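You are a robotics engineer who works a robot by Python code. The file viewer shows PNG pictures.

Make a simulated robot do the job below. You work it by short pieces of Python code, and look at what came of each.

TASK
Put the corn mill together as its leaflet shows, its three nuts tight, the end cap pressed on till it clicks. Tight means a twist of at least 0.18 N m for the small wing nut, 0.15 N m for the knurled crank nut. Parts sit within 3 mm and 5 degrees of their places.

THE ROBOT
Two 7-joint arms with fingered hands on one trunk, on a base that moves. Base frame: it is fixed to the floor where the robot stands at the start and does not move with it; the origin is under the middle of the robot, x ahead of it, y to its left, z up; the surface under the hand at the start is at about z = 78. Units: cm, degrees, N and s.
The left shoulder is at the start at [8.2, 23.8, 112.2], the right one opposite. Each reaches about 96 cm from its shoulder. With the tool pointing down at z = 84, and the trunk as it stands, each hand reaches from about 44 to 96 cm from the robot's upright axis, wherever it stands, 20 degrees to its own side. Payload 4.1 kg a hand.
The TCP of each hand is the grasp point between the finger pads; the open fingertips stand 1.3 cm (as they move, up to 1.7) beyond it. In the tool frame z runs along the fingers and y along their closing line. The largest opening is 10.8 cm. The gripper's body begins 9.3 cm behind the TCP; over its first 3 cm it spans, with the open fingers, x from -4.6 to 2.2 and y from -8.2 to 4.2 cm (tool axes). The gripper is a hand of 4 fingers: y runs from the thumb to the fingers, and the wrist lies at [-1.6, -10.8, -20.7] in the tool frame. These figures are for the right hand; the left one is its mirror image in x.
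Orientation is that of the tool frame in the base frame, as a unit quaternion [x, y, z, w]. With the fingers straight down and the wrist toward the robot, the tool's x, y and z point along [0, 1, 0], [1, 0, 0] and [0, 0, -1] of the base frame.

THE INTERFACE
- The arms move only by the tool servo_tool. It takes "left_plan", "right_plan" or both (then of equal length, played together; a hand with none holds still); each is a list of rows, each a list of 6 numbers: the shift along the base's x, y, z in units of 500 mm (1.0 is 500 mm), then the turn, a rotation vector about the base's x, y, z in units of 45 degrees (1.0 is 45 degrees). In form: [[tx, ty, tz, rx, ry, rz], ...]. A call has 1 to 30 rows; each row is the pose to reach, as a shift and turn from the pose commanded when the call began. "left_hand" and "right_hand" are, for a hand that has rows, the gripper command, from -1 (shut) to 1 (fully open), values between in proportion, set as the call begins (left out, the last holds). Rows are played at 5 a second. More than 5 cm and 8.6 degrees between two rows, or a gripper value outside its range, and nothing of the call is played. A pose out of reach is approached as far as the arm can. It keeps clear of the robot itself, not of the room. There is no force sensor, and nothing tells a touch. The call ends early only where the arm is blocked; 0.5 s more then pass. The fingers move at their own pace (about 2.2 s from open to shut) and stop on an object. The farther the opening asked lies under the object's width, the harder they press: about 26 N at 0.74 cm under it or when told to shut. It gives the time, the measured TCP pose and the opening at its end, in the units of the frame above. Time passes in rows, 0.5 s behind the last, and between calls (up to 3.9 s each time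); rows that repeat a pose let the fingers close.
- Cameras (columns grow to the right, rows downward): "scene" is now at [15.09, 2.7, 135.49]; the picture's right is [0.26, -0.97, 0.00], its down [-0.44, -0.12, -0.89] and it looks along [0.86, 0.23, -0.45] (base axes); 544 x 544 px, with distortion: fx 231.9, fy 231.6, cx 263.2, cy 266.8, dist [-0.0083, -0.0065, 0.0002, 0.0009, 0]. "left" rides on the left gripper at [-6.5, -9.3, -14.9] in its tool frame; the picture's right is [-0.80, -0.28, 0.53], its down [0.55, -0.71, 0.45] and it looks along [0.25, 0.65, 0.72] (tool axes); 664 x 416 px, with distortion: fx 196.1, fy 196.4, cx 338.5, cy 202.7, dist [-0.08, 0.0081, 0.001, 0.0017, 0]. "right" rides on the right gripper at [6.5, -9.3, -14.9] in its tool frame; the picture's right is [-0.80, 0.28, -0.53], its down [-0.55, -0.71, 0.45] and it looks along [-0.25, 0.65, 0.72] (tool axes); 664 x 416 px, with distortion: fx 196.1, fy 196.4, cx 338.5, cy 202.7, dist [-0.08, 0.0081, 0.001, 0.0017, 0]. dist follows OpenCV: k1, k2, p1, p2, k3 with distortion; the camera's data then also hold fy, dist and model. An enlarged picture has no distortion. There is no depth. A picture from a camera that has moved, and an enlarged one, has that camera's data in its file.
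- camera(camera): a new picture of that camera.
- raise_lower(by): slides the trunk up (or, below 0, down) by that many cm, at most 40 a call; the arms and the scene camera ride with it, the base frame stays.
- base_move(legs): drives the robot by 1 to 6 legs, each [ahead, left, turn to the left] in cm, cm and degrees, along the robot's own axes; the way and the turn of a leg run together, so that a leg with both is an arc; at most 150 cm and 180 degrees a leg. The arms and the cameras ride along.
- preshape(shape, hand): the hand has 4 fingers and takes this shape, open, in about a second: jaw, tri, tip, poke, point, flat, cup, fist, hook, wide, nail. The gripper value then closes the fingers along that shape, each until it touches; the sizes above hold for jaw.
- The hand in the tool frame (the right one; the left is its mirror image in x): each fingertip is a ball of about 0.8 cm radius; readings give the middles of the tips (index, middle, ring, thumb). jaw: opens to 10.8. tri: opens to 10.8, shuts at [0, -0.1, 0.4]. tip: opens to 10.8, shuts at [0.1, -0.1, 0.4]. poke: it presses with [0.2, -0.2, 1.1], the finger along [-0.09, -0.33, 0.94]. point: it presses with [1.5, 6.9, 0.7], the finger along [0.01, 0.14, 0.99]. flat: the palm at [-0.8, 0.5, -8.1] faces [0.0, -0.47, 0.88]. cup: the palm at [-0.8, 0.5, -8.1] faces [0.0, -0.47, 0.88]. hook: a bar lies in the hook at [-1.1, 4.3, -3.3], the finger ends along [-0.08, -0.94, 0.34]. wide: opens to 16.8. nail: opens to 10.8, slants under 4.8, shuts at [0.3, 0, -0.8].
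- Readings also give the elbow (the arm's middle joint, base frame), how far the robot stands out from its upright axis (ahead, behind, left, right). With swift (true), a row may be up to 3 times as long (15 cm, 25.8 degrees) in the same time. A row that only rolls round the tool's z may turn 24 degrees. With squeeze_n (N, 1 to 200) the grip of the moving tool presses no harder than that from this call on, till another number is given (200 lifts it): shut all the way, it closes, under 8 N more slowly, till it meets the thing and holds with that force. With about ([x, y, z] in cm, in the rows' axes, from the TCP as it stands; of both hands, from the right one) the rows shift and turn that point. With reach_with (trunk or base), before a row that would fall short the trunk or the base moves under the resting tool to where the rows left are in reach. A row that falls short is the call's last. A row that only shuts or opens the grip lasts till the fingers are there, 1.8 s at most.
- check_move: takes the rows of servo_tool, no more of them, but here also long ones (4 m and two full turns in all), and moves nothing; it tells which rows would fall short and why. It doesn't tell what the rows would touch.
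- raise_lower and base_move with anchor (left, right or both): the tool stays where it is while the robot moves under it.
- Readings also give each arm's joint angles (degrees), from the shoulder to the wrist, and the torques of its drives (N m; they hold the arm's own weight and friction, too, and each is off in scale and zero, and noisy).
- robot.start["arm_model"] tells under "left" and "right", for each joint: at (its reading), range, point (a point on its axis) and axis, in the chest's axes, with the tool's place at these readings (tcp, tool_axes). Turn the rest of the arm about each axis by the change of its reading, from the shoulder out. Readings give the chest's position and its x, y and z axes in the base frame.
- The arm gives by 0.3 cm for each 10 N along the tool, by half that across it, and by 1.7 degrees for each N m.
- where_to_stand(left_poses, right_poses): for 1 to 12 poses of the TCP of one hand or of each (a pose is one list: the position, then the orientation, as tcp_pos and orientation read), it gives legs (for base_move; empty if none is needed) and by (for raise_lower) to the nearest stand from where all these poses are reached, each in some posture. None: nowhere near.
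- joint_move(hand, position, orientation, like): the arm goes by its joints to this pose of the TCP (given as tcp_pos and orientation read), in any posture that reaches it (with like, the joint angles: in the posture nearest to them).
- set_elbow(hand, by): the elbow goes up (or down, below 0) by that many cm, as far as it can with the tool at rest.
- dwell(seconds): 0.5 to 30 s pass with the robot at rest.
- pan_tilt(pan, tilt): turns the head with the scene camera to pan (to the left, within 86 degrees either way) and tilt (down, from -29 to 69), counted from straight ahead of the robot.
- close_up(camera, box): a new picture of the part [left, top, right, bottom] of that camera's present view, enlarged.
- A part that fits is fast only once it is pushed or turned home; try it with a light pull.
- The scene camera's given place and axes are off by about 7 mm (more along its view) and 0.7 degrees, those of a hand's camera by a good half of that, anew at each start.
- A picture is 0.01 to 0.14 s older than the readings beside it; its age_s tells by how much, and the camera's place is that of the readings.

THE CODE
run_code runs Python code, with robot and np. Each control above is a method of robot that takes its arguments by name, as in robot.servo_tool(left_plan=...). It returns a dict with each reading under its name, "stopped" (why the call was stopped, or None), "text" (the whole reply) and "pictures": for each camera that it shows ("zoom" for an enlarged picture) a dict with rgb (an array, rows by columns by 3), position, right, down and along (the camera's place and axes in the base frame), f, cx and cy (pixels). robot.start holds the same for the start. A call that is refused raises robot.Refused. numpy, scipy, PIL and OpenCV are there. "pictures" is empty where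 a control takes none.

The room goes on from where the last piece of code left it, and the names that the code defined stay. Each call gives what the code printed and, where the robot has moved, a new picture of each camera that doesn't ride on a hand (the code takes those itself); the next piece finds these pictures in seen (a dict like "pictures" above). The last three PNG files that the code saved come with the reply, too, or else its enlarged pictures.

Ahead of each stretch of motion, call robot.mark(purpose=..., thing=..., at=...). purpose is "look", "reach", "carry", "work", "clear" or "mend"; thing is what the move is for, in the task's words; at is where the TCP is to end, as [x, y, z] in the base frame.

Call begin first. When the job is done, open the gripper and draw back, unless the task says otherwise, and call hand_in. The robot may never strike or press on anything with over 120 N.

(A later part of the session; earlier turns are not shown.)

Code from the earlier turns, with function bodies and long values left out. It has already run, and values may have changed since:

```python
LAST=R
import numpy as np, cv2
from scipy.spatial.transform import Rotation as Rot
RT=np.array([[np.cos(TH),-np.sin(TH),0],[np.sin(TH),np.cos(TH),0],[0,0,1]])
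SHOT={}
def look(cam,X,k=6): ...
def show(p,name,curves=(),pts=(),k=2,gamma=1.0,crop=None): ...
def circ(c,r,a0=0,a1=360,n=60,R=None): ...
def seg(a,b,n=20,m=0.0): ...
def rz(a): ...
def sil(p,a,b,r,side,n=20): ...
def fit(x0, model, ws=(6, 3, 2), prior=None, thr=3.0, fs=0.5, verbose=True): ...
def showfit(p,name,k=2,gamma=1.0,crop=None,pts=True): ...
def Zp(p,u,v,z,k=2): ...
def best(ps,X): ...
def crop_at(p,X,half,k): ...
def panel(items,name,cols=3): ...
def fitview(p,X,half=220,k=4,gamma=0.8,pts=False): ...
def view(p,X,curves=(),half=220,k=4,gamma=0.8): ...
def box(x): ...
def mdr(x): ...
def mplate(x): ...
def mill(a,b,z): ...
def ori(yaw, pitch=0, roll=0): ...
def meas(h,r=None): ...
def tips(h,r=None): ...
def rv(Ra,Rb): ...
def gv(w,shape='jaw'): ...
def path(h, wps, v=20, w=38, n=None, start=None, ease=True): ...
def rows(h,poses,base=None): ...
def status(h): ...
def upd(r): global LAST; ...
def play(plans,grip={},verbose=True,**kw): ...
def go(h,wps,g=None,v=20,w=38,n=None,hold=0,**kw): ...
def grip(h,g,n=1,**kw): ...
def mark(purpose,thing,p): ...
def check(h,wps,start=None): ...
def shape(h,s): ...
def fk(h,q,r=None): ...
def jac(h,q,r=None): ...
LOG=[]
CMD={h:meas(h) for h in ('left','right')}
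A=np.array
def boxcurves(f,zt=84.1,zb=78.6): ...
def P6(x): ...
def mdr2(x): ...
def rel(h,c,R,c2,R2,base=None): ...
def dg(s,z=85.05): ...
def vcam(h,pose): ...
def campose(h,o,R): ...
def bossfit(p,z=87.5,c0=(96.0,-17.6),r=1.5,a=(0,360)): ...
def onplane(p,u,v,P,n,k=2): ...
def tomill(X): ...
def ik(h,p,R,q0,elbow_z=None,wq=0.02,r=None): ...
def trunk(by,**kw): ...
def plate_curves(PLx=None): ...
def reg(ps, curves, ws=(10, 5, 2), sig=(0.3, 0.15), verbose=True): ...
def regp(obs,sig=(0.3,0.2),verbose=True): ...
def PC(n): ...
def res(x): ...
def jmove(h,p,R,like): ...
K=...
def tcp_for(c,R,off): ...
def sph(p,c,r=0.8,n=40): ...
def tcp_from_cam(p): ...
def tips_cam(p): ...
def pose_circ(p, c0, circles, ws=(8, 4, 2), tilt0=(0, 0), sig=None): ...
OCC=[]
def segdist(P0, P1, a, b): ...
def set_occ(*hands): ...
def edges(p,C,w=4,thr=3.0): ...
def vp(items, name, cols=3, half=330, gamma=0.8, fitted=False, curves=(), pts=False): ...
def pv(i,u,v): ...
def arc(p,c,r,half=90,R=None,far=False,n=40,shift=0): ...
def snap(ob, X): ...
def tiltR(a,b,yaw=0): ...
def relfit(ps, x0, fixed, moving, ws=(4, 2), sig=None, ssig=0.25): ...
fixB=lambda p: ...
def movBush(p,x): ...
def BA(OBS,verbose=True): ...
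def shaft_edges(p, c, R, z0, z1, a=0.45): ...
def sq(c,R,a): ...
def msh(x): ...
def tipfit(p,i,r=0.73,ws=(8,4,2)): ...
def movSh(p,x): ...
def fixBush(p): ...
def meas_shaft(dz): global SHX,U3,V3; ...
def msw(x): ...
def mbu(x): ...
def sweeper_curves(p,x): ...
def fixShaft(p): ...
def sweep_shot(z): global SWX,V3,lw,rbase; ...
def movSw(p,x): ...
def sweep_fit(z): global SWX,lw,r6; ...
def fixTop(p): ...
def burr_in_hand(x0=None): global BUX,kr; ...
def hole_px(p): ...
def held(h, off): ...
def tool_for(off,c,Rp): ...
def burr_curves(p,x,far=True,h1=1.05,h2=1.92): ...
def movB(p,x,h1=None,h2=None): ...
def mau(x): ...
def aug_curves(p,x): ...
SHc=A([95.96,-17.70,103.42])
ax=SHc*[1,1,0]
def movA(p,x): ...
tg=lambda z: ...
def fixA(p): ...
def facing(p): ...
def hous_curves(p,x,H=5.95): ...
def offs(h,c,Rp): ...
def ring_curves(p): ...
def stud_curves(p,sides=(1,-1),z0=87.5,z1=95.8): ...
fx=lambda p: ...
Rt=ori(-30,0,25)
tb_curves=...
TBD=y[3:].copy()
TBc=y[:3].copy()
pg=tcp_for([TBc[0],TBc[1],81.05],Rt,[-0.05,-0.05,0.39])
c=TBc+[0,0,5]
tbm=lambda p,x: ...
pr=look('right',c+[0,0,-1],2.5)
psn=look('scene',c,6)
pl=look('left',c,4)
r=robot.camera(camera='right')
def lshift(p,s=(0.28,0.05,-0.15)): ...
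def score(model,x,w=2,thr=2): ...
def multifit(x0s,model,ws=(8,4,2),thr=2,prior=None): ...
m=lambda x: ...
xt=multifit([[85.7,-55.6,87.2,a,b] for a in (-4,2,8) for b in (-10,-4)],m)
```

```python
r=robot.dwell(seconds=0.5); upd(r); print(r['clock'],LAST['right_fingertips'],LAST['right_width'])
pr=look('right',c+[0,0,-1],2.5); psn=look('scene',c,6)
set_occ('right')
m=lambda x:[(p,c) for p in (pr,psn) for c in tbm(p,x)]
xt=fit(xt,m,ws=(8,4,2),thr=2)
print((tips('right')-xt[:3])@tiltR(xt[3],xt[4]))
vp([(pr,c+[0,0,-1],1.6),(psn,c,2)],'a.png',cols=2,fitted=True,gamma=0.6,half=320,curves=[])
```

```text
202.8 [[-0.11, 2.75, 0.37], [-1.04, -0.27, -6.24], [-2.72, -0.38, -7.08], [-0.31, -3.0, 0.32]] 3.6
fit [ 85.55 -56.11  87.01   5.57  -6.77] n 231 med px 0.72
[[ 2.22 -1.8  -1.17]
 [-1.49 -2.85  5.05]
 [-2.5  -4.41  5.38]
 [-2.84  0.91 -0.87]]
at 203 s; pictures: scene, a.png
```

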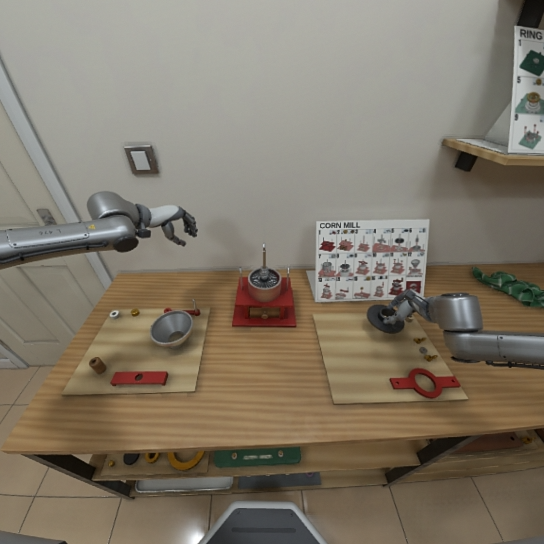

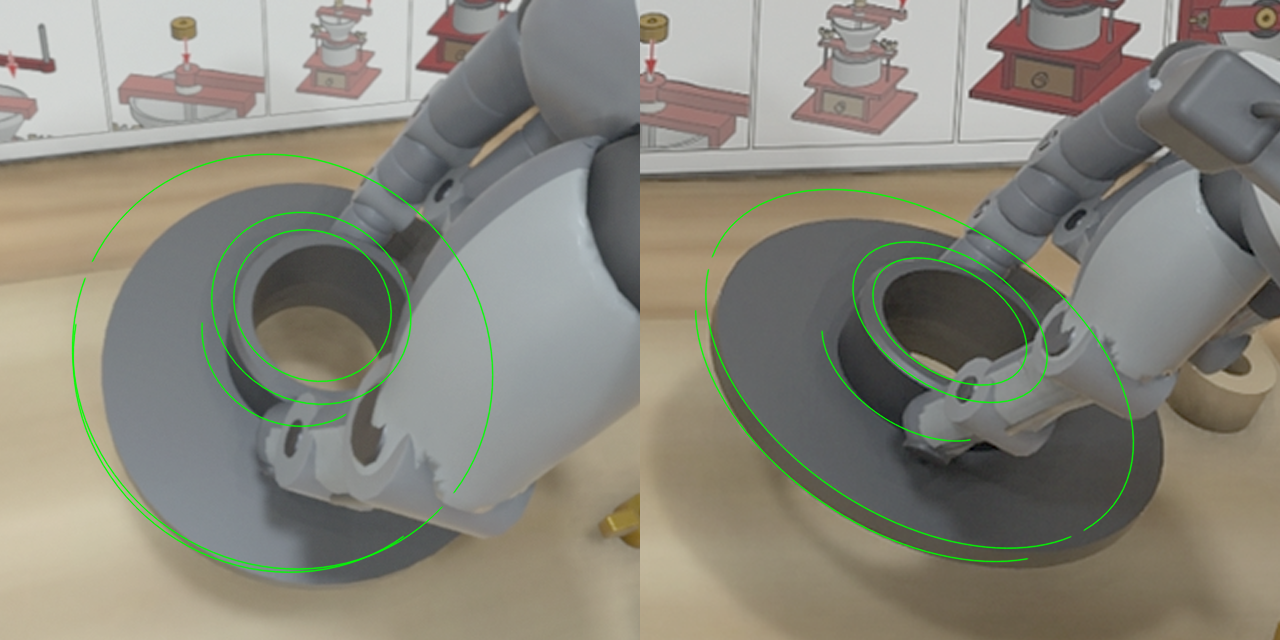

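```python
grip('right',None,n=3,squeeze_n=14)
print(LAST['clock'],LAST['right_fingertips'],LAST['right_width'])
pr=look('right',c+[0,0,-1],2.5); psn=look('scene',c,6)
set_occ('right')
mid=tips('right')[[0,3]].mean(0)
m=lambda x:[(p,c) for p in (pr,psn) for c in tbm(p,x)]
xt=multifit([[*(mid+[0,0,0.8]),a,b] for a in (-4,2,8) for b in (-6,0,6)],m)
print((tips('right')-xt[:3])@tiltR(xt[3],xt[4]))
vp([(pr,c+[0,0,-1],1.6),(psn,c,2)],'a.png',cols=2,fitted=True,gamma=0.6,half=320,curves=[])
```

```text
right t203.9 tcp [ 85.5  -56.48  86.32] err [-0.01  0.03 -0.1 ] rot err [-0.11  0.18  0.03] w 3.92 q [51.8, 82.5, -90.0, 112.3, 11.4, -35.5, 132.2] stopped None
203.9 [[-0.05, 2.92, 0.45], [-1.04, -0.27, -6.24], [-2.72, -0.38, -7.08], [-0.31, -3.0, 0.32]] 3.92
fit [ 85.43 -56.52  86.72  -1.13   1.94] n 329 med px 0.40
[[ 2.7  -1.27 -0.77]
 [-2.1  -3.01  4.7 ]
 [-3.13 -4.58  4.69]
 [-2.57  1.43 -0.88]]
at 204 s; pictures: scene, a.png
```

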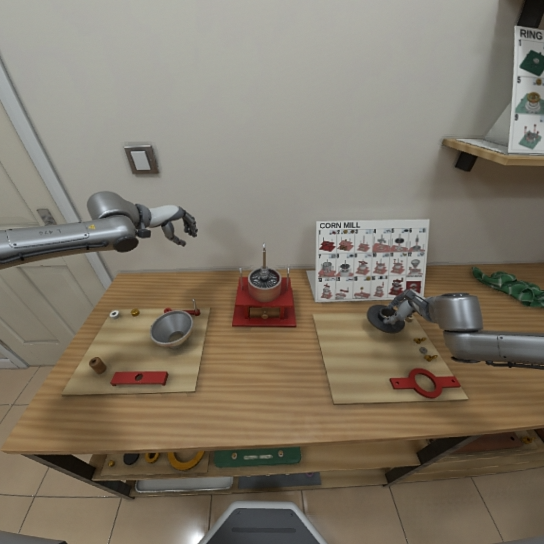

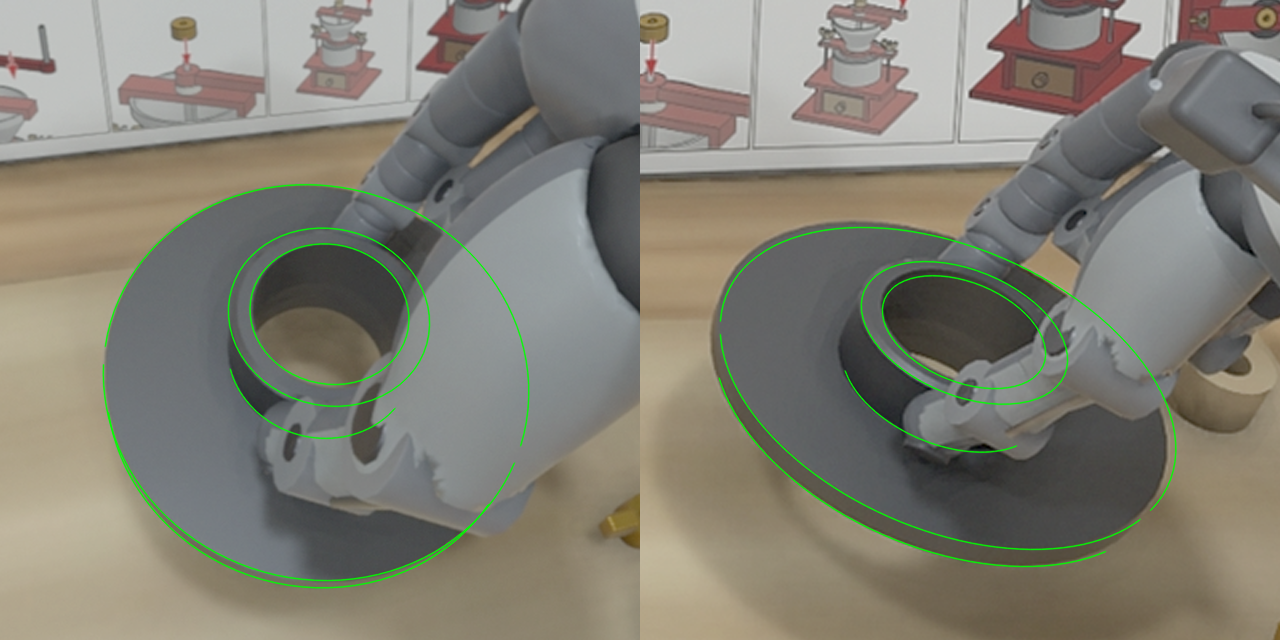

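```python
offT=offs('right',xt[:3],tiltR(xt[3],xt[4]))
w1=tool_for(offT,[85,-52,96],rz(5)); w2=tool_for(offT,[89,-33,109],rz(25)); w3=tool_for(offT,[95.5,-19,111],rz(39)); w4=tool_for(offT,ax+[0,0,109.9],rz(40))
r=check('right',[w1,w2,w3,w4,tool_for(offT,ax+[0,0,95],rz(40))])
mark('carry','top burr',w4[0])
go('right',[w1,w2,w3,w4],v=15,w=25)
print(LAST['right_fingertips'],LAST['right_width'])
c,Rp=held('right',offT)
pr=look('right',c+[0,0,-2],2.3); psn=look('scene',c+[0,0,-3],6); pl=look('left',c+[0,0,-3],2); lshift(pl)
set_occ('right')
m=lambda x:[(p,c) for p in (pr,psn,pl) for c in tbm(p,x)]
xt=multifit([[*c,a,b] for a in (-3,3) for b in (-3,3)],m)
print((tips('right')-xt[:3])@tiltR(xt[3],xt[4]))
vp([(pr,c+[0,0,-1],1.6),(psn,c+[0,0,-2],2),(pl,c+[0,0,-2],1.5)],'a.png',fitted=True,gamma=0.6,half=320,curves=[seg(SHc,SHc+[0,0,2.72])])
```

```text
5 rows: every row is in reach
right fingertips at the last pose, as now bent (base frame): [[98.2, 20.5, 94.2], [97.5, 15.6, 99.8], [98.3, 13.9, 99.7], [93.3, 17.2, 94.1]]
right t208.1 tcp [ 96.03 -17.54 109.53] err [0.03 0.06 0.03] rot err [ 0.07  0.14 -0.02] w 3.93 q [94.6, 50.0, -91.0, 101.4, 67.5, -37.3, 86.4] stopped None
[[-0.13, 2.73, 0.38], [-1.04, -0.27, -6.24], [-2.72, -0.38, -7.08], [-0.26, -3.11, 0.36]] 3.93
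fit [ 95.9  -17.56 109.57   0.32  -0.77] n 564 med px 0.47
[[ 2.81  0.55 -0.44]
 [ 0.5  -3.7   5.06]
 [ 0.72 -5.57  5.06]
 [-2.92 -0.59 -0.49]]
at 208 s; pictures: scene, a.png
```

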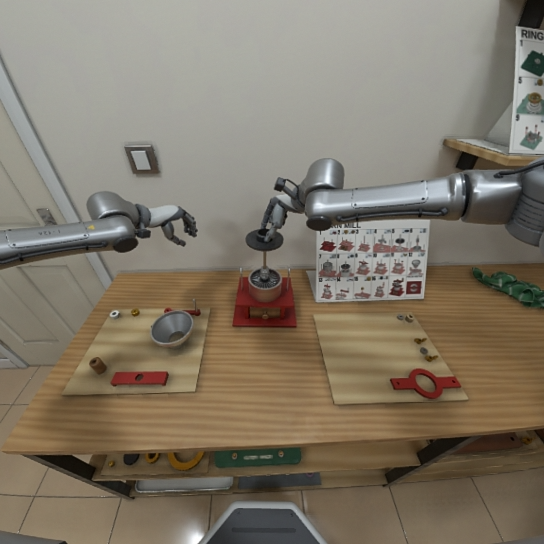

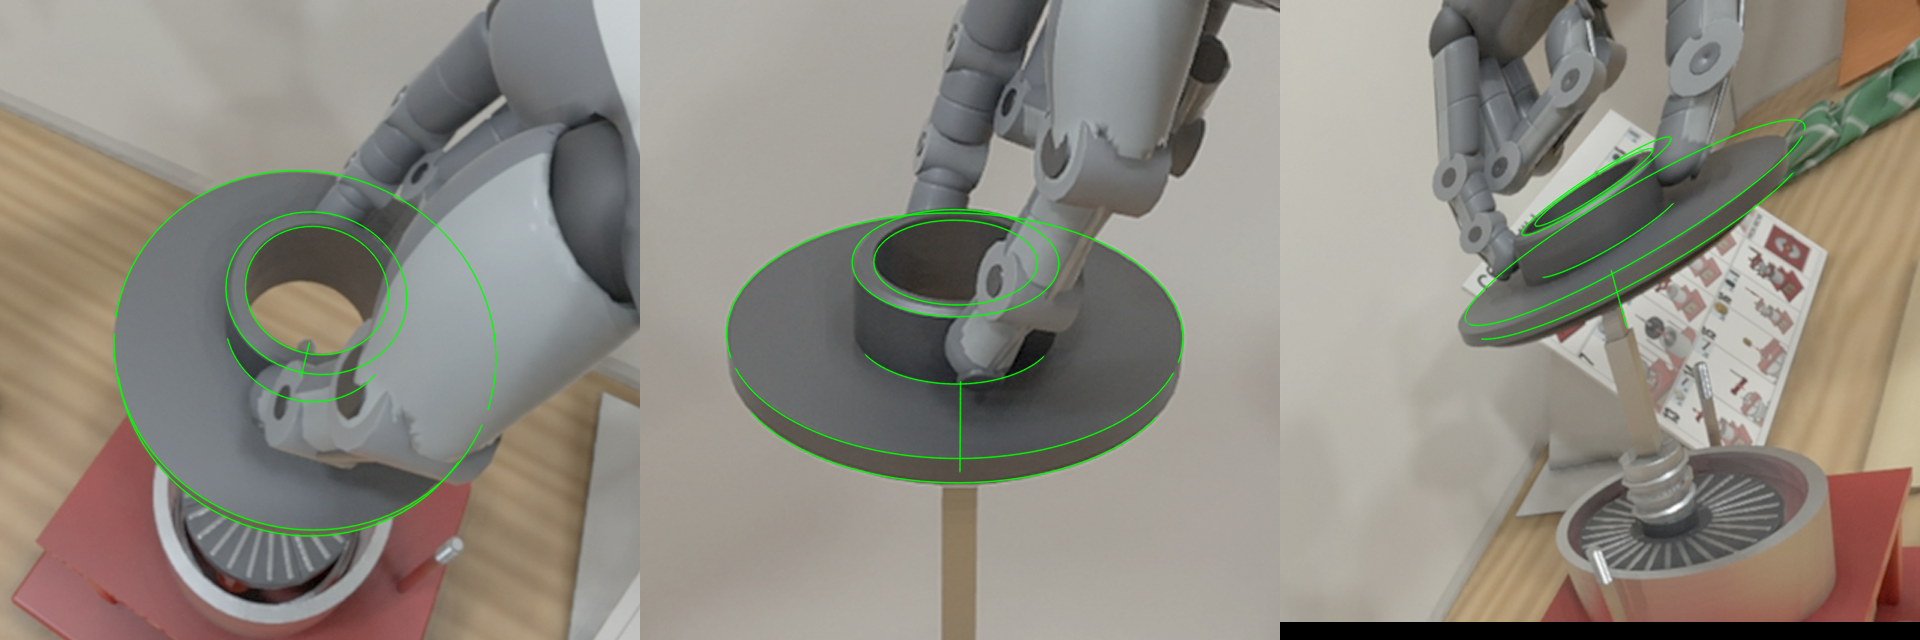

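```python
p,R=CMD['right']
d=A([95.98,-17.72,0])-xt[:3]*[1,1,0]
dz=96.0-xt[2]
mark('carry','top burr',p+d+[0,0,dz])
go('right',[(p+d+[0,0,-3],R),(p+d+[0,0,dz],R)],v=12,squeeze_n=17)
print(LAST['right_fingertips'],LAST['right_width'])
c=A([95.98,-17.72,95.9])
pr=look('right',c+[0,0,-3],2.3); psn=look('scene',c+[0,0,-3],6); pl=look('left',c+[0,0,-3],2.5); lshift(pl)
set_occ('right')
m=lambda x:[(p,c) for p in (pr,psn,pl) for c in tbm(p,x)]
xt=multifit([[*c,a,b] for a in (-3,3) for b in (-3,3)],m)
HC=A([95.94,-17.80,92.39])
def hfix(p): return plate_curves()+[arc(p,HC-[0,0,5.95],5.59,60)]+[sil(p,HC-[0,0,1.5],HC-[0,0,5.4],5.59,s) for s in (1,-1)]
xt=relfit([pr,psn,pl],xt,hfix,tbm,ws=(5,3,2))
print((tips('right')-xt[:3])@tiltR(xt[3],xt[4]),'bottom',xt[:3]-3.26*tiltR(xt[3],xt[4])[:,2])
vp([(pr,c+[0,0,-3],1.5),(psn,c+[0,0,-3],1.7),(pl,c+[0,0,-3],1.7)],'a.png',fitted=True,gamma=0.7,half=320)
```

```text
right t210.7 tcp [ 96.1  -17.83  95.88] err [ 0.02 -0.06 -0.05] rot err [ 0.14  0.05 -0.04] w 3.97 q [80.6, 44.9, -92.5, 96.7, 48.2, -32.0, 93.8] stopped None
[[-0.13, 2.73, 0.38], [-1.04, -0.27, -6.24], [-2.72, -0.38, -7.08], [-0.26, -3.11, 0.36]] 3.97
fit [ 96.09 -17.86  96.03   0.44  -0.28] n 521 med px 0.49
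fit [ 96.16 -17.84  96.02   0.33  -0.63   0.05  -0.12  -0.14   0.06  -0.01   0.02   0.15   0.03  -0.12] n 942 med px 0.32
[[ 2.61  0.54 -0.52]
 [ 0.28 -3.71  4.97]
 [ 0.5  -5.58  4.96]
 [-3.12 -0.59 -0.59]] bottom [ 96.2  -17.82  92.76]
at 211 s; pictures: scene, a.png
```

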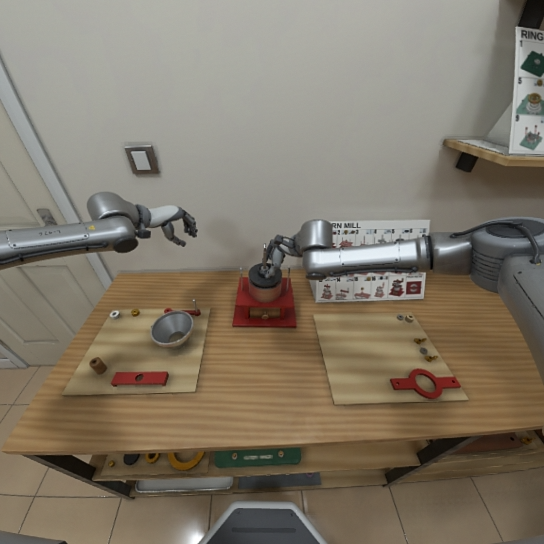

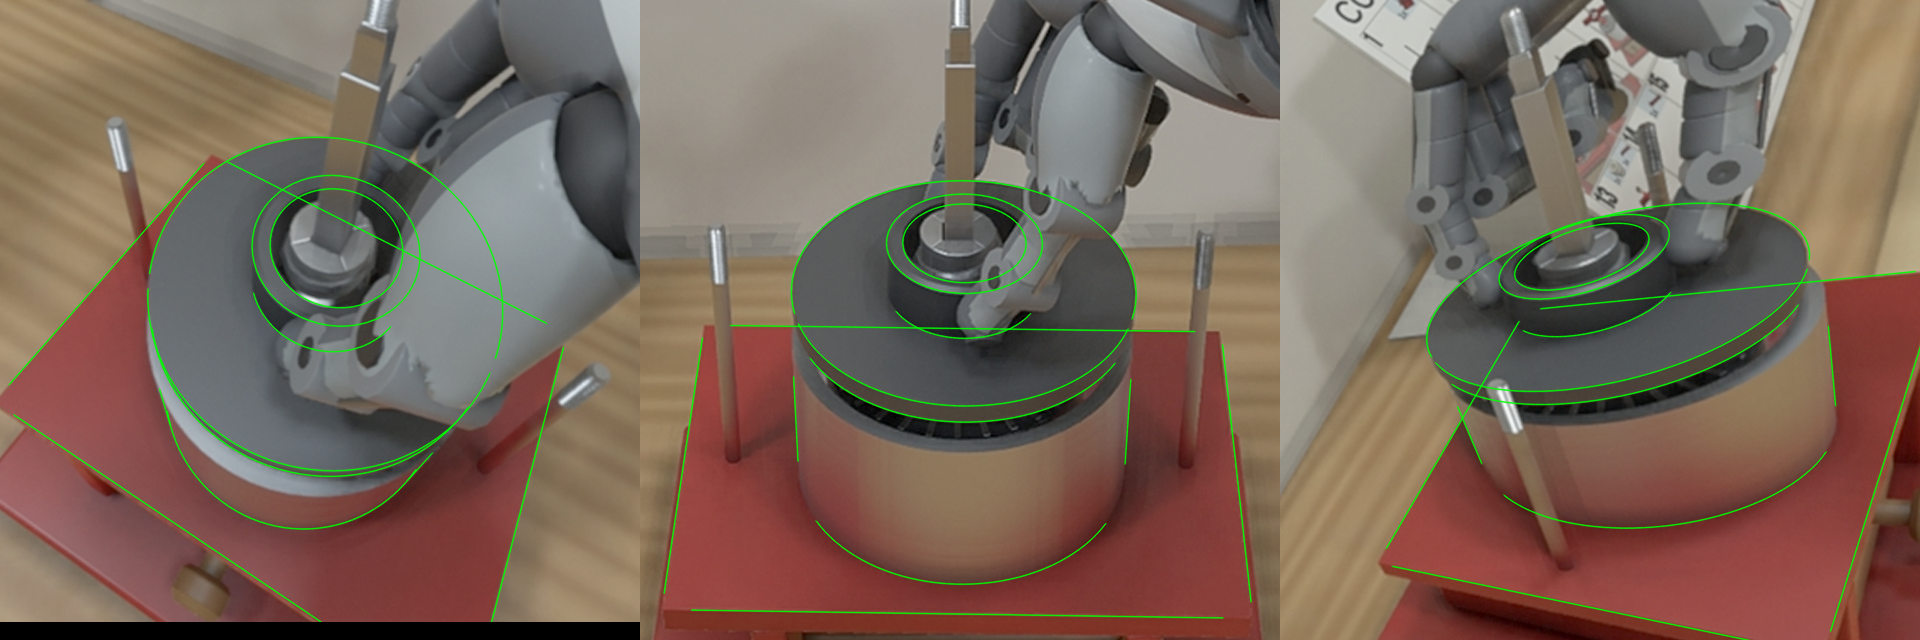

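```python
p,R=CMD['right']
d=A([-0.22,0.03,0])
mark('carry','top burr',p+d+[0,0,-1.12])
play({'right':[(p+d,R),(p+d+[0,0,-0.3],R),(p+d+[0,0,-0.7],R),(p+d+[0,0,-1.0],R),(p+d+[0,0,-1.12],R)]})
print(LAST['right_fingertips'],LAST['right_width'])
c=A([95.96,-17.78,94.94])
def meas_tb(c):
    global pr,psn,pl
    pr=look('right',c+[0,0,-3],2.3); psn=look('scene',c+[0,0,-3],6); pl=look('left',c+[0,0,-3],2.5); lshift(pl)
    set_occ('right')
    m=lambda x:[(p,c) for p in (pr,psn,pl) for c in tbm(p,x)]
    xt=multifit([[*c,a,b] for a in (-3,3) for b in (-3,3)],m)
    xt=relfit([pr,psn,pl],xt,hfix,tbm,ws=(5,3,2))
    vp([(pr,c+[0,0,-3],1.5),(psn,c+[0,0,-3],1.7),(pl,c+[0,0,-3],1.7)],'a.png',fitted=False,gamma=0.7,half=320)
    return xt
xt=meas_tb(c)
if abs(xt[2]-94.94)<0.2 and np.hypot(*xt[3:5])<2:
    mark('clear','top burr',CMD['right'][0])
    grip('right',gv(6.6),squeeze_n=200)
    xt=meas_tb(c)
```

```text
right t212.2 tcp [ 95.88 -17.82  95.02] err [ 0.03 -0.09  0.21] rot err [0.   0.22 0.  ] w 4.0 q [79.3, 44.4, -92.2, 96.4, 46.9, -32.0, 94.1] stopped None
[[0.12, 2.78, 0.51], [-1.04, -0.27, -6.24], [-2.72, -0.38, -7.08], [-0.26, -3.11, 0.36]] 4.0
fit [ 95.86 -17.66  95.04   0.05  -0.57] n 538 med px 0.47
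fit [ 95.96 -17.69  94.92   0.59  -0.45   0.12  -0.22  -0.26   0.07  -0.04   0.04   0.22  -0.03  -0.21] n 941 med px 0.46
right t213.9 tcp [ 95.82 -17.85  95.01] err [-0.04 -0.11  0.2 ] rot err [ 0.14  0.05 -0.04] w 7.0 q [79.1, 44.4, -92.1, 96.4, 46.6, -32.1, 94.2] stopped None
fit [ 95.86 -17.66  94.97   0.01   0.72] n 596 med px 0.60
fit [ 96.   -17.68  94.86   0.34   0.19   0.14  -0.2   -0.25   0.11  -0.04   0.05   0.18  -0.02  -0.17] n 997 med px 0.44
at 214 s; pictures: scene, a.png
```

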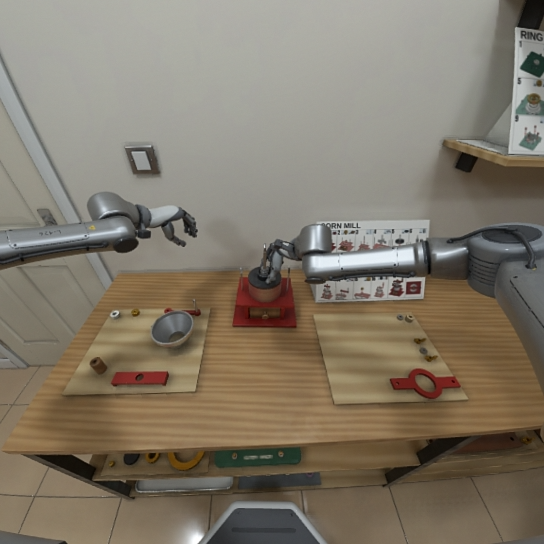

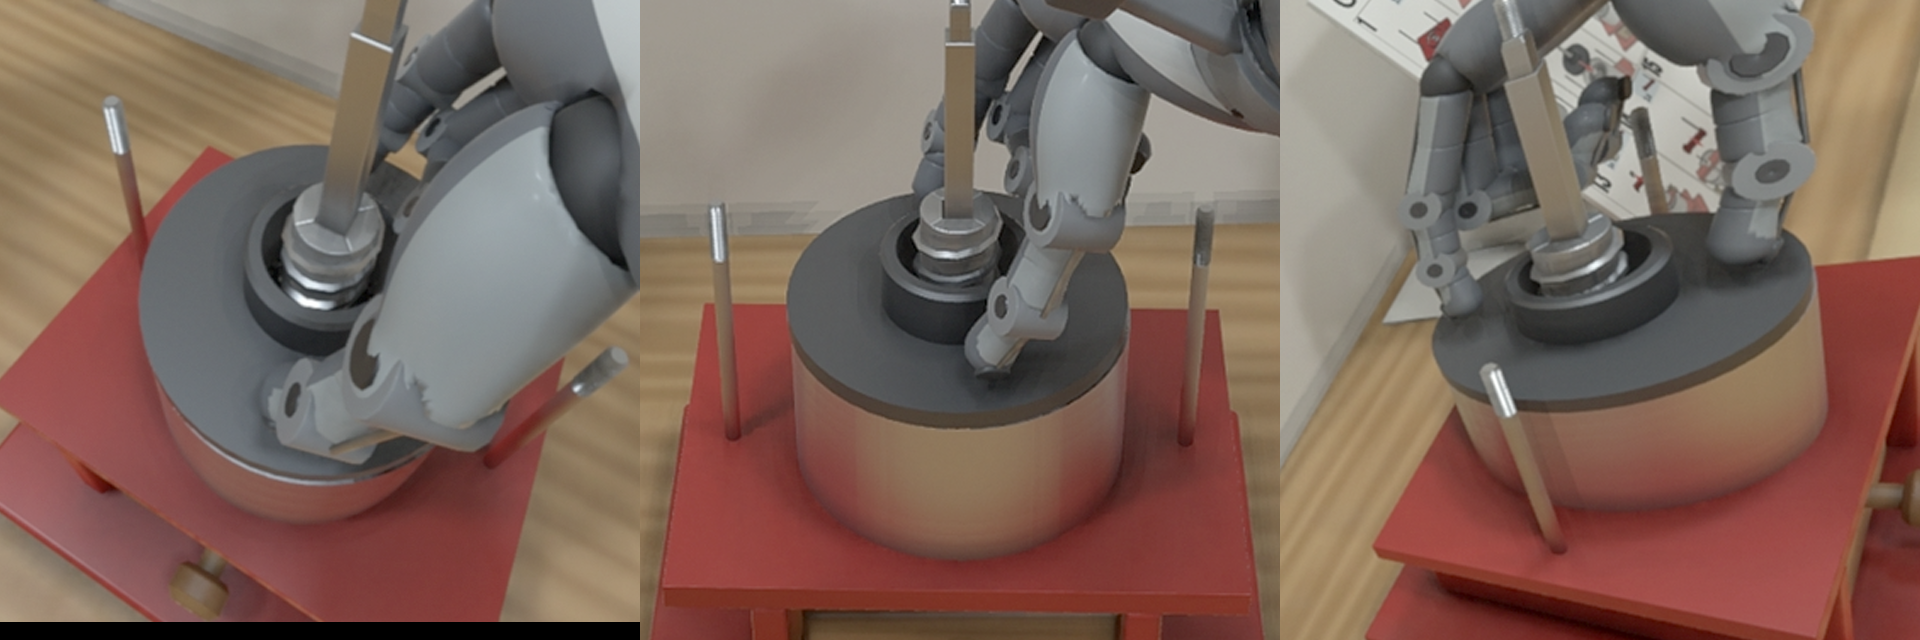

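```python
for L_ in LOG:
    f=L_.get('right_fingertips')
    if f is not None and f[0][2]<0 and f[1][2]<-3: print(L_['clock'],L_['right_width'],f[0],f[3])
show(K['bar'],'a.png',k=2); show(K['barR'],'b.png',k=2)
bs=look('scene',A([67.4,-61.8,79.6]),6); show(bs,'c.png',k=2)
```

```text
115.9 3.92 [0.07, 2.74, -0.81] [-0.07, -2.77, -0.86]
117.9 3.88 [0.07, 2.74, -0.81] [-0.13, -2.65, -0.92]
119.6 2.24 [0.22, 1.76, -0.8] [-0.04, -1.91, -0.84]
121.1 2.01 [0.22, 1.76, -0.8] [0.08, -1.8, -0.88]
123.1 2.02 [0.22, 1.76, -0.8] [0.08, -1.8, -0.88]
128.6 1.94 [0.21, 1.79, -0.65] [0.08, -1.8, -0.88]
130.5 1.85 [0.21, 1.72, -0.75] [0.08, -1.8, -0.88]
132.4 1.84 [0.21, 1.72, -0.75] [0.08, -1.8, -0.88]
134.3 1.84 [0.21, 1.72, -0.75] [0.08, -1.8, -0.88]
136.2 1.88 [0.21, 1.72, -0.75] [0.08, -1.8, -0.88]
137.9 4.4 [0.08, 2.92, -0.84] [-0.14, -3.08, -0.95]
143.1 4.4 [0.08, 2.92, -0.84] [-0.14, -3.08, -0.95]
at 214 s; pictures: a.png, b.png, c.png
```

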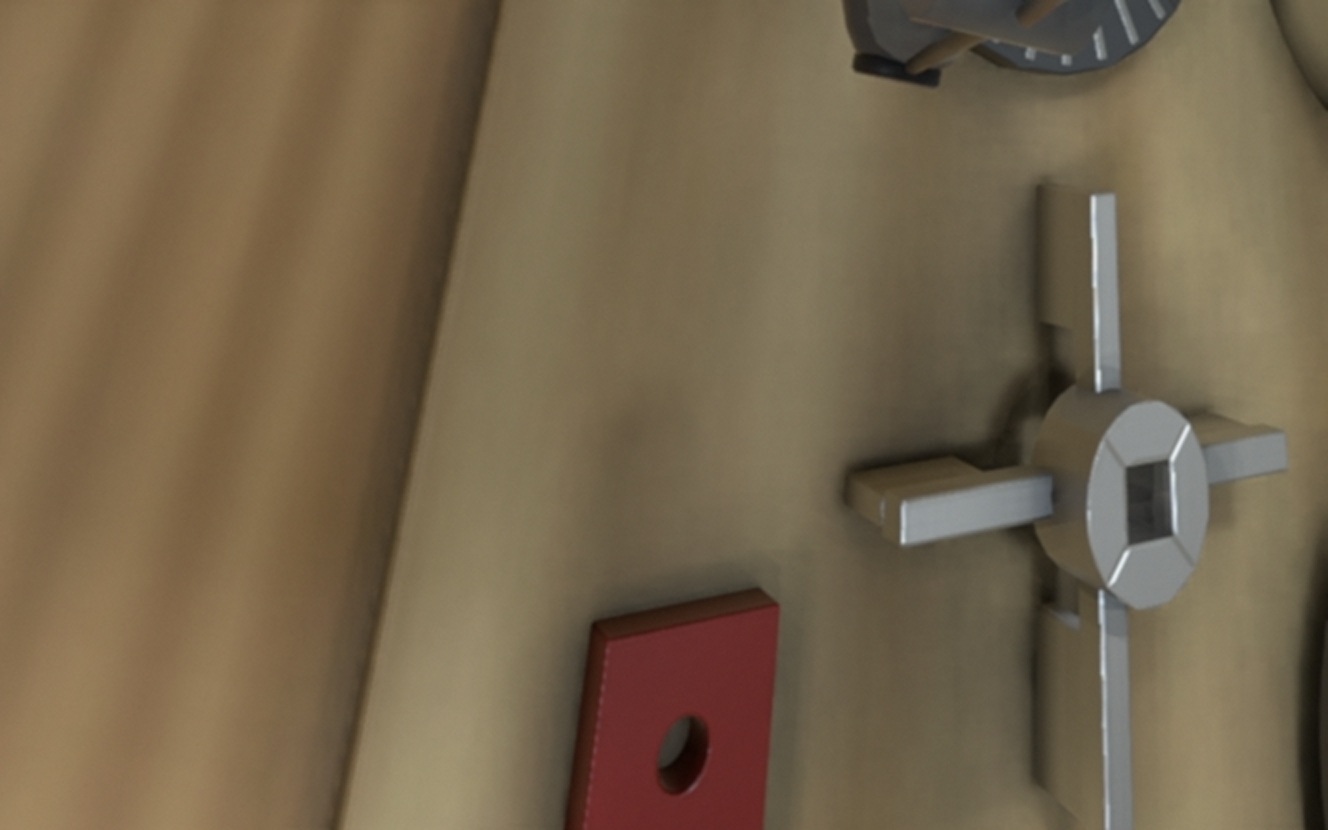

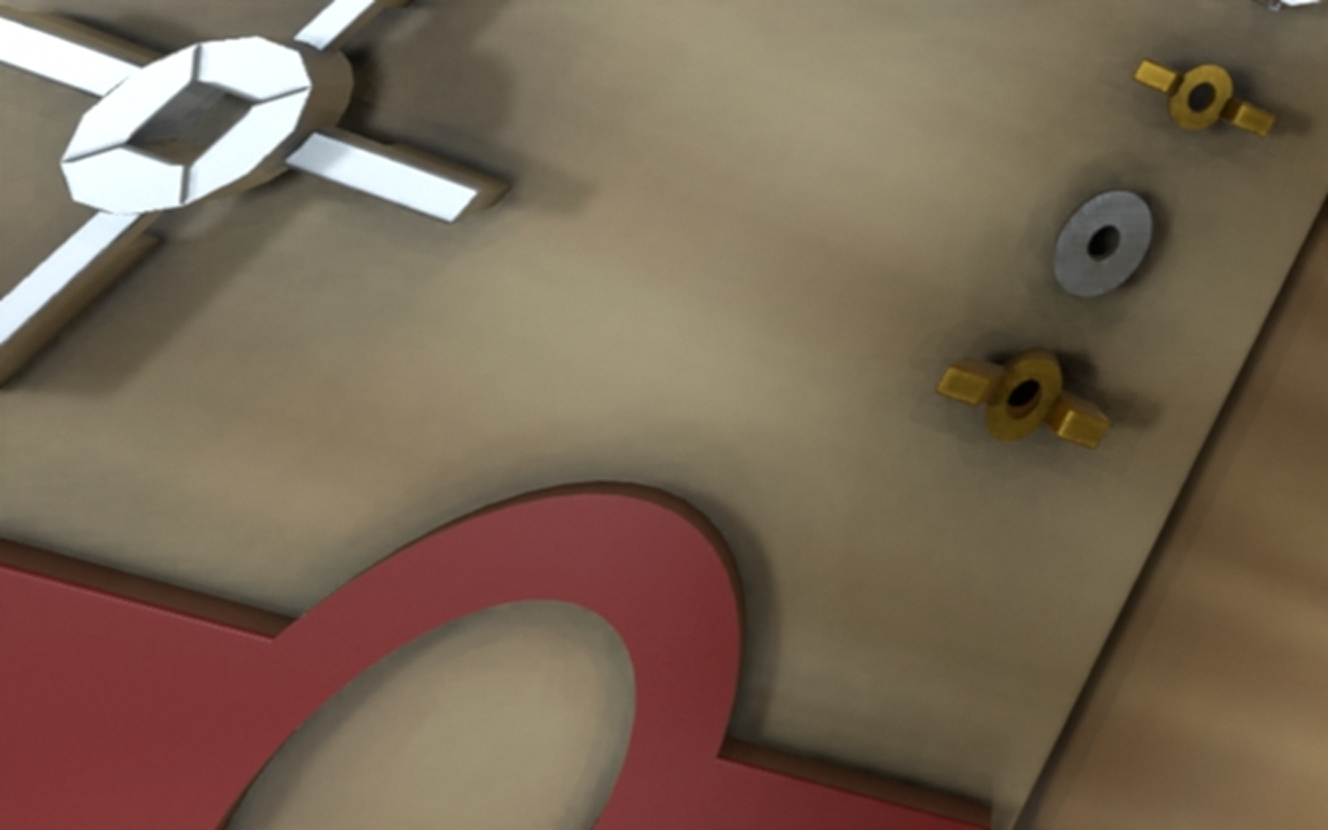

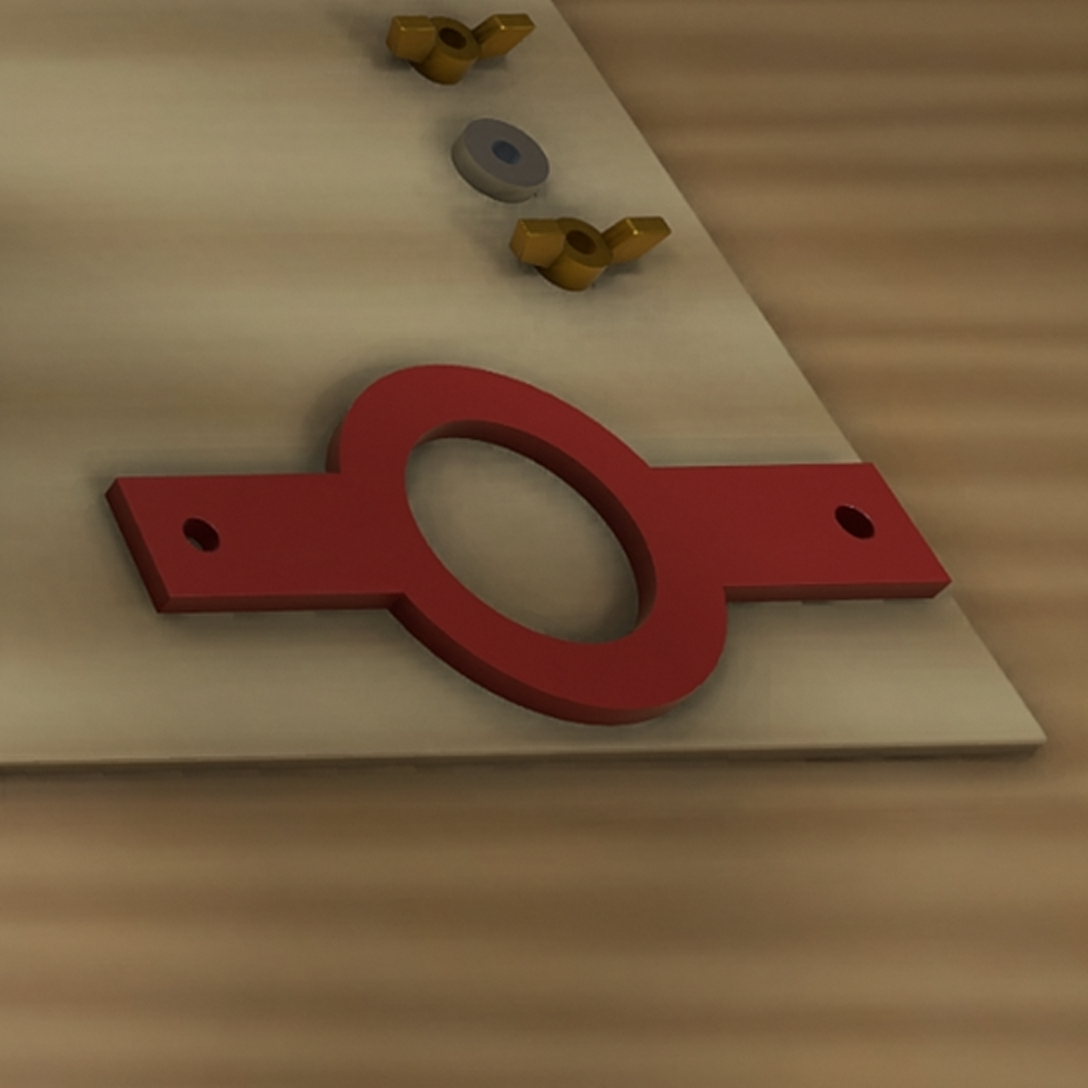

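```python
def bar_curves(p,x,D=None):
    # x: centre of the top face, tilt a,b, yaw ; long axis = local y
    ro,ri,hw,hl,hp,hr,th=BD if D is None else D
    c=A(x[:3]); R=tiltR(*x[3:6]); W=lambda a,b,z=0:c+R@A([a,b,z]); o,_=p.pose(); ol=R.T@(o-c)
    a0=np.degrees(np.arccos(hw/ro)); y0=np.sqrt(ro*ro-hw*hw); out=[circ(c,ri,R=R),circ(c,ro,-a0+4,a0-4,30,R),circ(c,ro,180-a0+4,180+a0-4,30,R)]
    for sy in (1,-1):
        out.append(circ(W(0,sy*hp),hr,n=24,R=R)); out.append(seg(W(-hw,sy*hl),W(hw,sy*hl),12,.1))
        for sx in (1,-1): out.append(seg(W(sx*hw,sy*y0),W(sx*hw,sy*hl),20,.08))
        sx=np.sign(ol[0])
        if abs(ol[0])>0.3*abs(ol[2]): out.append(seg(W(sx*hw,sy*(y0+1),-th),W(sx*hw,sy*hl,-th),20,.08))
    if np.hypot(ol[0],ol[1])>0.3*abs(ol[2]):
        out.append(arc(p,W(0,0,-th),ri,45,R,far=True,n=24))
        if abs(ol[0])>0.3*abs(ol[2]):
            am=0 if ol[0]>0 else 180; sh=np.clip((np.degrees(np.arctan2(ol[1],ol[0]))-am+180)%360-180,-25,25); out.append(circ(W(0,0,-th),ro,am+sh-35,am+sh+35,24,R))
    return out
OCC.clear()
BD=[4.3,2.7,1.35,9.2,7.8,0.4,0.88]
m=lambda y:[(p,c) for p in (bs,K['bar'],K['barR']) for c in bar_curves(p,[*y[:3],0,0,y[3]],y[4:])]
y=fit([67.4,-61.8,79.65,1.5,*BD],m,ws=(10,6,3,2),thr=2)
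vp([(bs,y[:3],2),(K['bar'],y[:3]+[0,8,0],2),(K['barR'],y[:3]+[2,0,0],1.5)],'a.png',fitted=True,half=330); showfit(bs,'b.png',pts=False)
```

```text
fit [ 67.45 -61.68  79.77   1.79   3.95   2.57   1.38   9.1    7.74   0.37   0.88] n 560 med px 0.45
at 214 s; pictures: a.png, b.png
```

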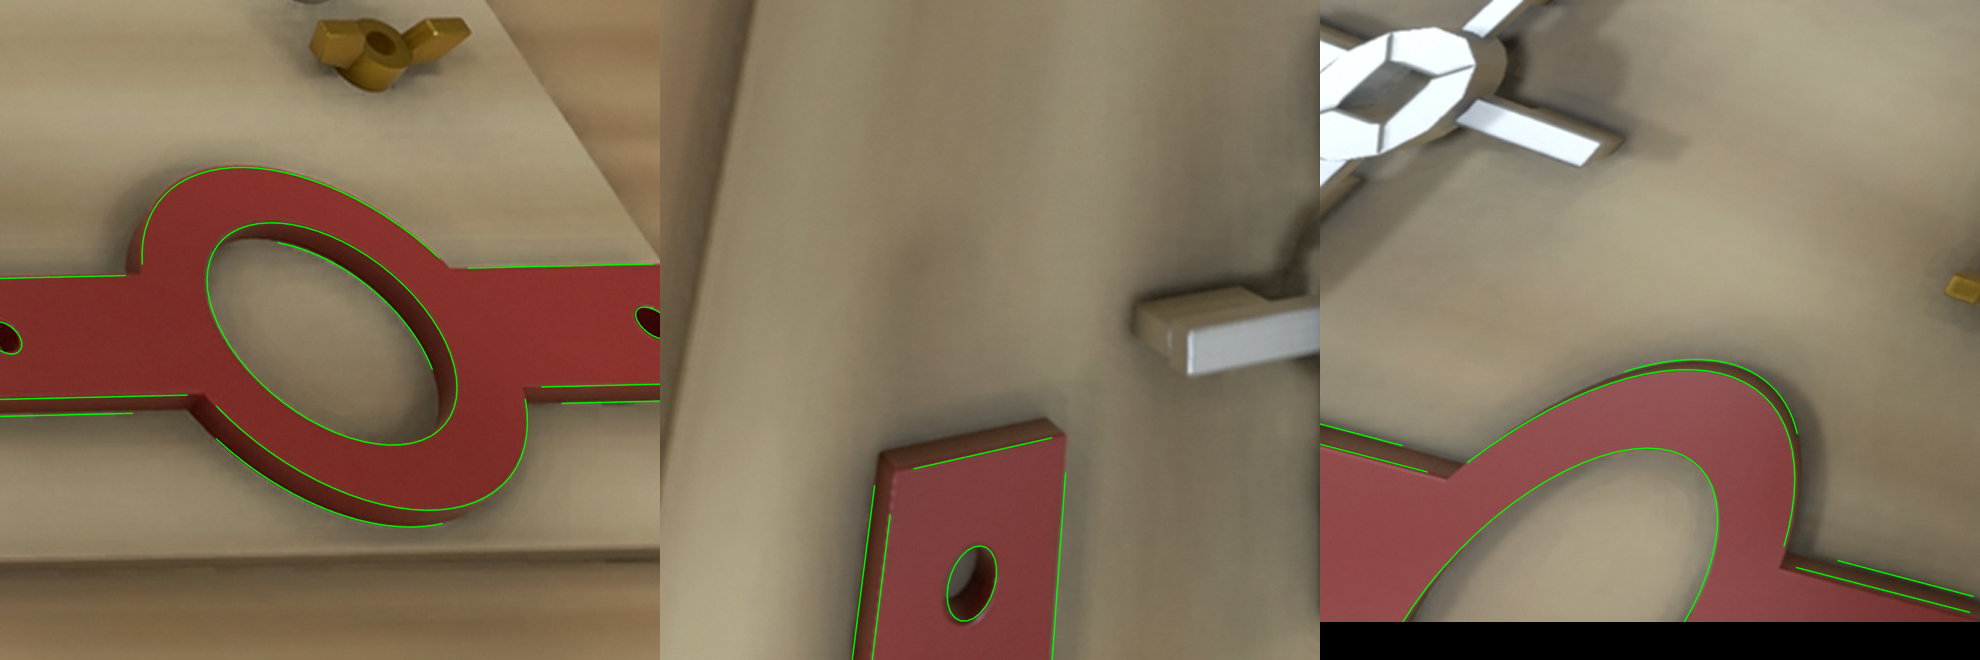

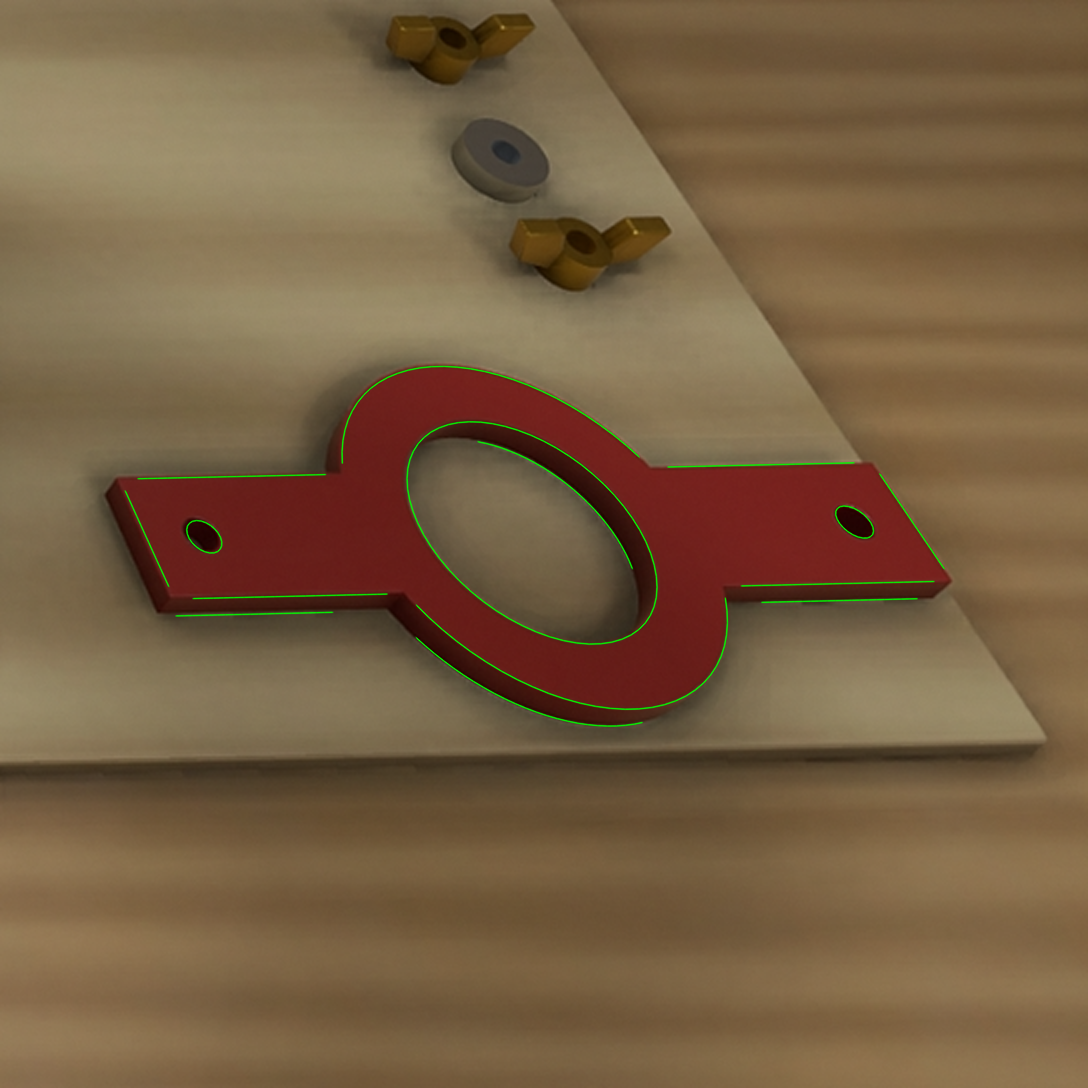

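```python
BD=[4.0,2.6,1.39,9.2,7.8,0.38,0.8]; BAR=A([67.43,-61.66,79.6]); BYAW=1.7
NAIL={'right':A([0.05,-0.02,-0.83]),'left':A([-0.05,-0.02,-0.83])}
def bar_grasp(c,yaw,roll=15,d=6.1,dz=0.25):
    out={}
    for h,sg in (('right',-1),('left',1)):
        R=ori(yaw,0,-sg*roll); out[h]=(tcp_for(A(c)+rz(yaw)@A([0,sg*d,dz]),R,NAIL[h]),R)
    return out
G=bar_grasp(BAR,BYAW)
print(G['left'][0],G['left'][1][:,2],G['right'][1][:,2])
for h in ('left','right'):
    print(h,ik(h,*G[h],[70,65,-70,100,70,-60,30] if h=='left' else LAST[h+'_joint angles']))
    Gm=bar_grasp(ax+[0,0,94],-0.6); print(ik(h,*Gm[h],LAST[h+'_joint angles']))
r=check('left',[(A([80,-10,105]),ori(-20,10,-5)),(A([68,-45,92]),G['left'][1]),G['left']])
def pose7(p,R): return [float(a) for a in np.r_[RT@p,Rot.from_matrix(RT@R).as_quat()]]
Gh=bar_grasp(ax+[0,0,108],-0.6)
r=robot.where_to_stand(left_poses=[pose7(*g['left']) for g in (G,Gm,Gh)],right_poses=[pose7(*g['right']) for g in (G,Gm,Gh)]); print(r['text'])
```

```text
[ 67.27 -55.73  79.04] [ 0.01 -0.26 -0.97] [-0.01  0.26 -0.97]
left (array([ 59.87, -21.58, -90.11,  65.3 ,  16.79, -79.35, 116.64]), np.float64(0.0009527693011545378), np.float64(0.0026900620637714456), array([ 55.89, -15.32, 101.82]))
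(array([ 68.43,  43.53, -76.36,  98.48,  42.69, -57.18,  86.41]), np.float64(0.0005681960755683562), np.float64(0.0021861712021097835), array([ 65.41,  22.98, 115.62]))
right (array([ -1.83,  91.19, -49.33, 108.51,  14.65,  -4.42,  83.76]), np.float64(0.0022351401044321912), np.float64(0.006510270933258355), array([ 31.45, -80.06, 120.33]))
(array([ 81.09,  45.59, -95.33,  99.17,  43.63, -47.38, 100.49]), np.float64(0.0001413796111720019), np.float64(0.00045468287748793614), array([ 66.75, -57.65, 122.79]))
3 rows: left hand would fall short: row 3 (row 3: the arm would meet the robot's body; short by 1.1 cm and 0.0 degrees; the last pose is in reach with the trunk moved by -5.0 cm; with reach_with the robot looks for a place from which the rows are in reach)
left fingertips at the last pose, as now bent (base frame): [[85.4, -27.4, 79.0], [84.7, -25.8, 78.5], [83.9, -24.0, 78.4], [81.0, -28.2, 78.8]]
legs: [[0.0, -7.5, 0.0]]
by: 0.0
at 214 s; pictures: scene
```

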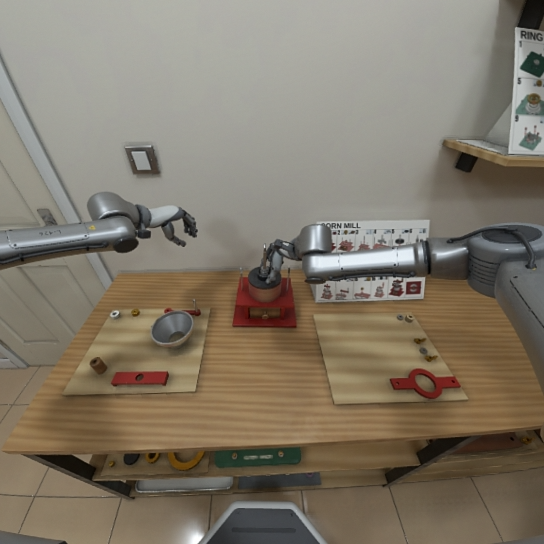

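```python
SHIFT=22
Gv=bar_grasp(BAR+[0,SHIFT,7],BYAW)
p,R=CMD['right']
wr=[(p+[0.2,-1.2,4],R),(p+[0.5,-9,7],R),(A([86,-38,100]),ori(5,0,20)),Gv['right']]
pL,RL=CMD['left']
wl=[(A([84,1,104]),ori(-22,12,-5)),(A([71,-16,96]),ori(-8,4,-11)),Gv['left']]
r1=check('right',wr); r2=check('left',wl)
for h in ('left','right'): print(ik(h,*bar_grasp(BAR+[0,SHIFT,0],BYAW)[h],LAST[h+'_joint angles']))
a=path('right',wr,v=18); b=path('left',wl,v=18); N=max(len(a),len(b))
a=path('right',wr,n=N); b=path('left',wl,n=N); print(N,min(np.linalg.norm(x[0]-y[0]) for x,y in zip(a,b)))
r=robot.check_move(left_plan=rows('left',b),right_plan=rows('right',a)); print(r['text'])
print(LAST['text'][-900:])
```

```text
4 rows: every row is in reach
right fingertips at the last pose, as now bent (base frame): [[83.4, -15.8, 85.5], [80.2, -19.8, 90.7], [80.6, -21.7, 91.1], [76.0, -19.4, 85.6]]
3 rows: every row is in reach
left fingertips at the last pose, as now bent (base frame): [[77.3, -6.9, 86.0], [76.6, -5.3, 85.5], [75.8, -3.6, 85.4], [72.9, -7.7, 85.8]]
(array([ 41.9 ,   9.52, -84.62, 107.99,   1.62, -91.67, 107.07]), np.float64(0.0008706148640662995), np.float64(0.0028961581557683845), array([56.65,  6.3 , 93.58]))
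(array([ 33.87,  80.1 , -88.82, 127.87,  -9.25, -38.86, 113.12]), np.float64(0.0009013519809330361), np.float64(0.0029357647003230595), array([ 42.42, -77.76, 115.95]))
18 11.866952967758722
every row is in reach
left fingertips at the last pose, as now bent (base frame): [[77.3, -6.9, 86.0], [76.6, -5.3, 85.5], [75.8, -3.6, 85.4], [72.9, -7.7, 85.8]]
right fingertips at the last pose, as now bent (base frame): [[83.4, -15.8, 85.5], [80.2, -19.8, 90.7], [80.6, -21.7, 91.1], [76.0, -19.4, 85.6]]
ft_joint angles: [72.7, 70.0, -78.8, 100.2, 65.6, -19.8, 29.3]
left_joint torques: [22.58, 10.05, 10.53, -1.32, -1.01, 0.95, 0.16]
left_elbow: [39.49, 53.39, 125.03]
right_tcp_pos: [95.66, 18.68, 95.01]
right_orientation: [0.473, 0.85, 0.121, -0.199]
right_width: 7.0
right_shape: tip
right_fingertips: [[0.01, 4.12, 0.56], [-1.02, -0.43, -5.06], [-2.65, -0.86, -5.94], [-0.39, -4.14, 0.29]]
right_joint angles: [79.1, 44.4, -92.1, 96.4, 46.6, -32.1, 94.2]
right_joint torques: [23.01, 8.49, 8.5, -0.44, -1.23, 0.89, 0.4]
right_elbow: [83.16, -28.71, 121.16]
right joints allow a turn about the tool's z of: [120.0, -100.0]
trunk travel left (down, up): [-72.5, 21.5]
robot x, y, heading: [27.87, -8.26, 21.7]
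stands out: [83.1, 28.9, 60.9, 47.2]
chest position: [28.23, -7.83, 121.97]
chest axes: [[0.93, 0.3674, -0.0049], [-0.3674, 0.93, -0.0008], [0.0042, 0.0026, 1.0]]
head pan, tilt: [0.1, 38.0]
at 214 s; pictures: scene
```

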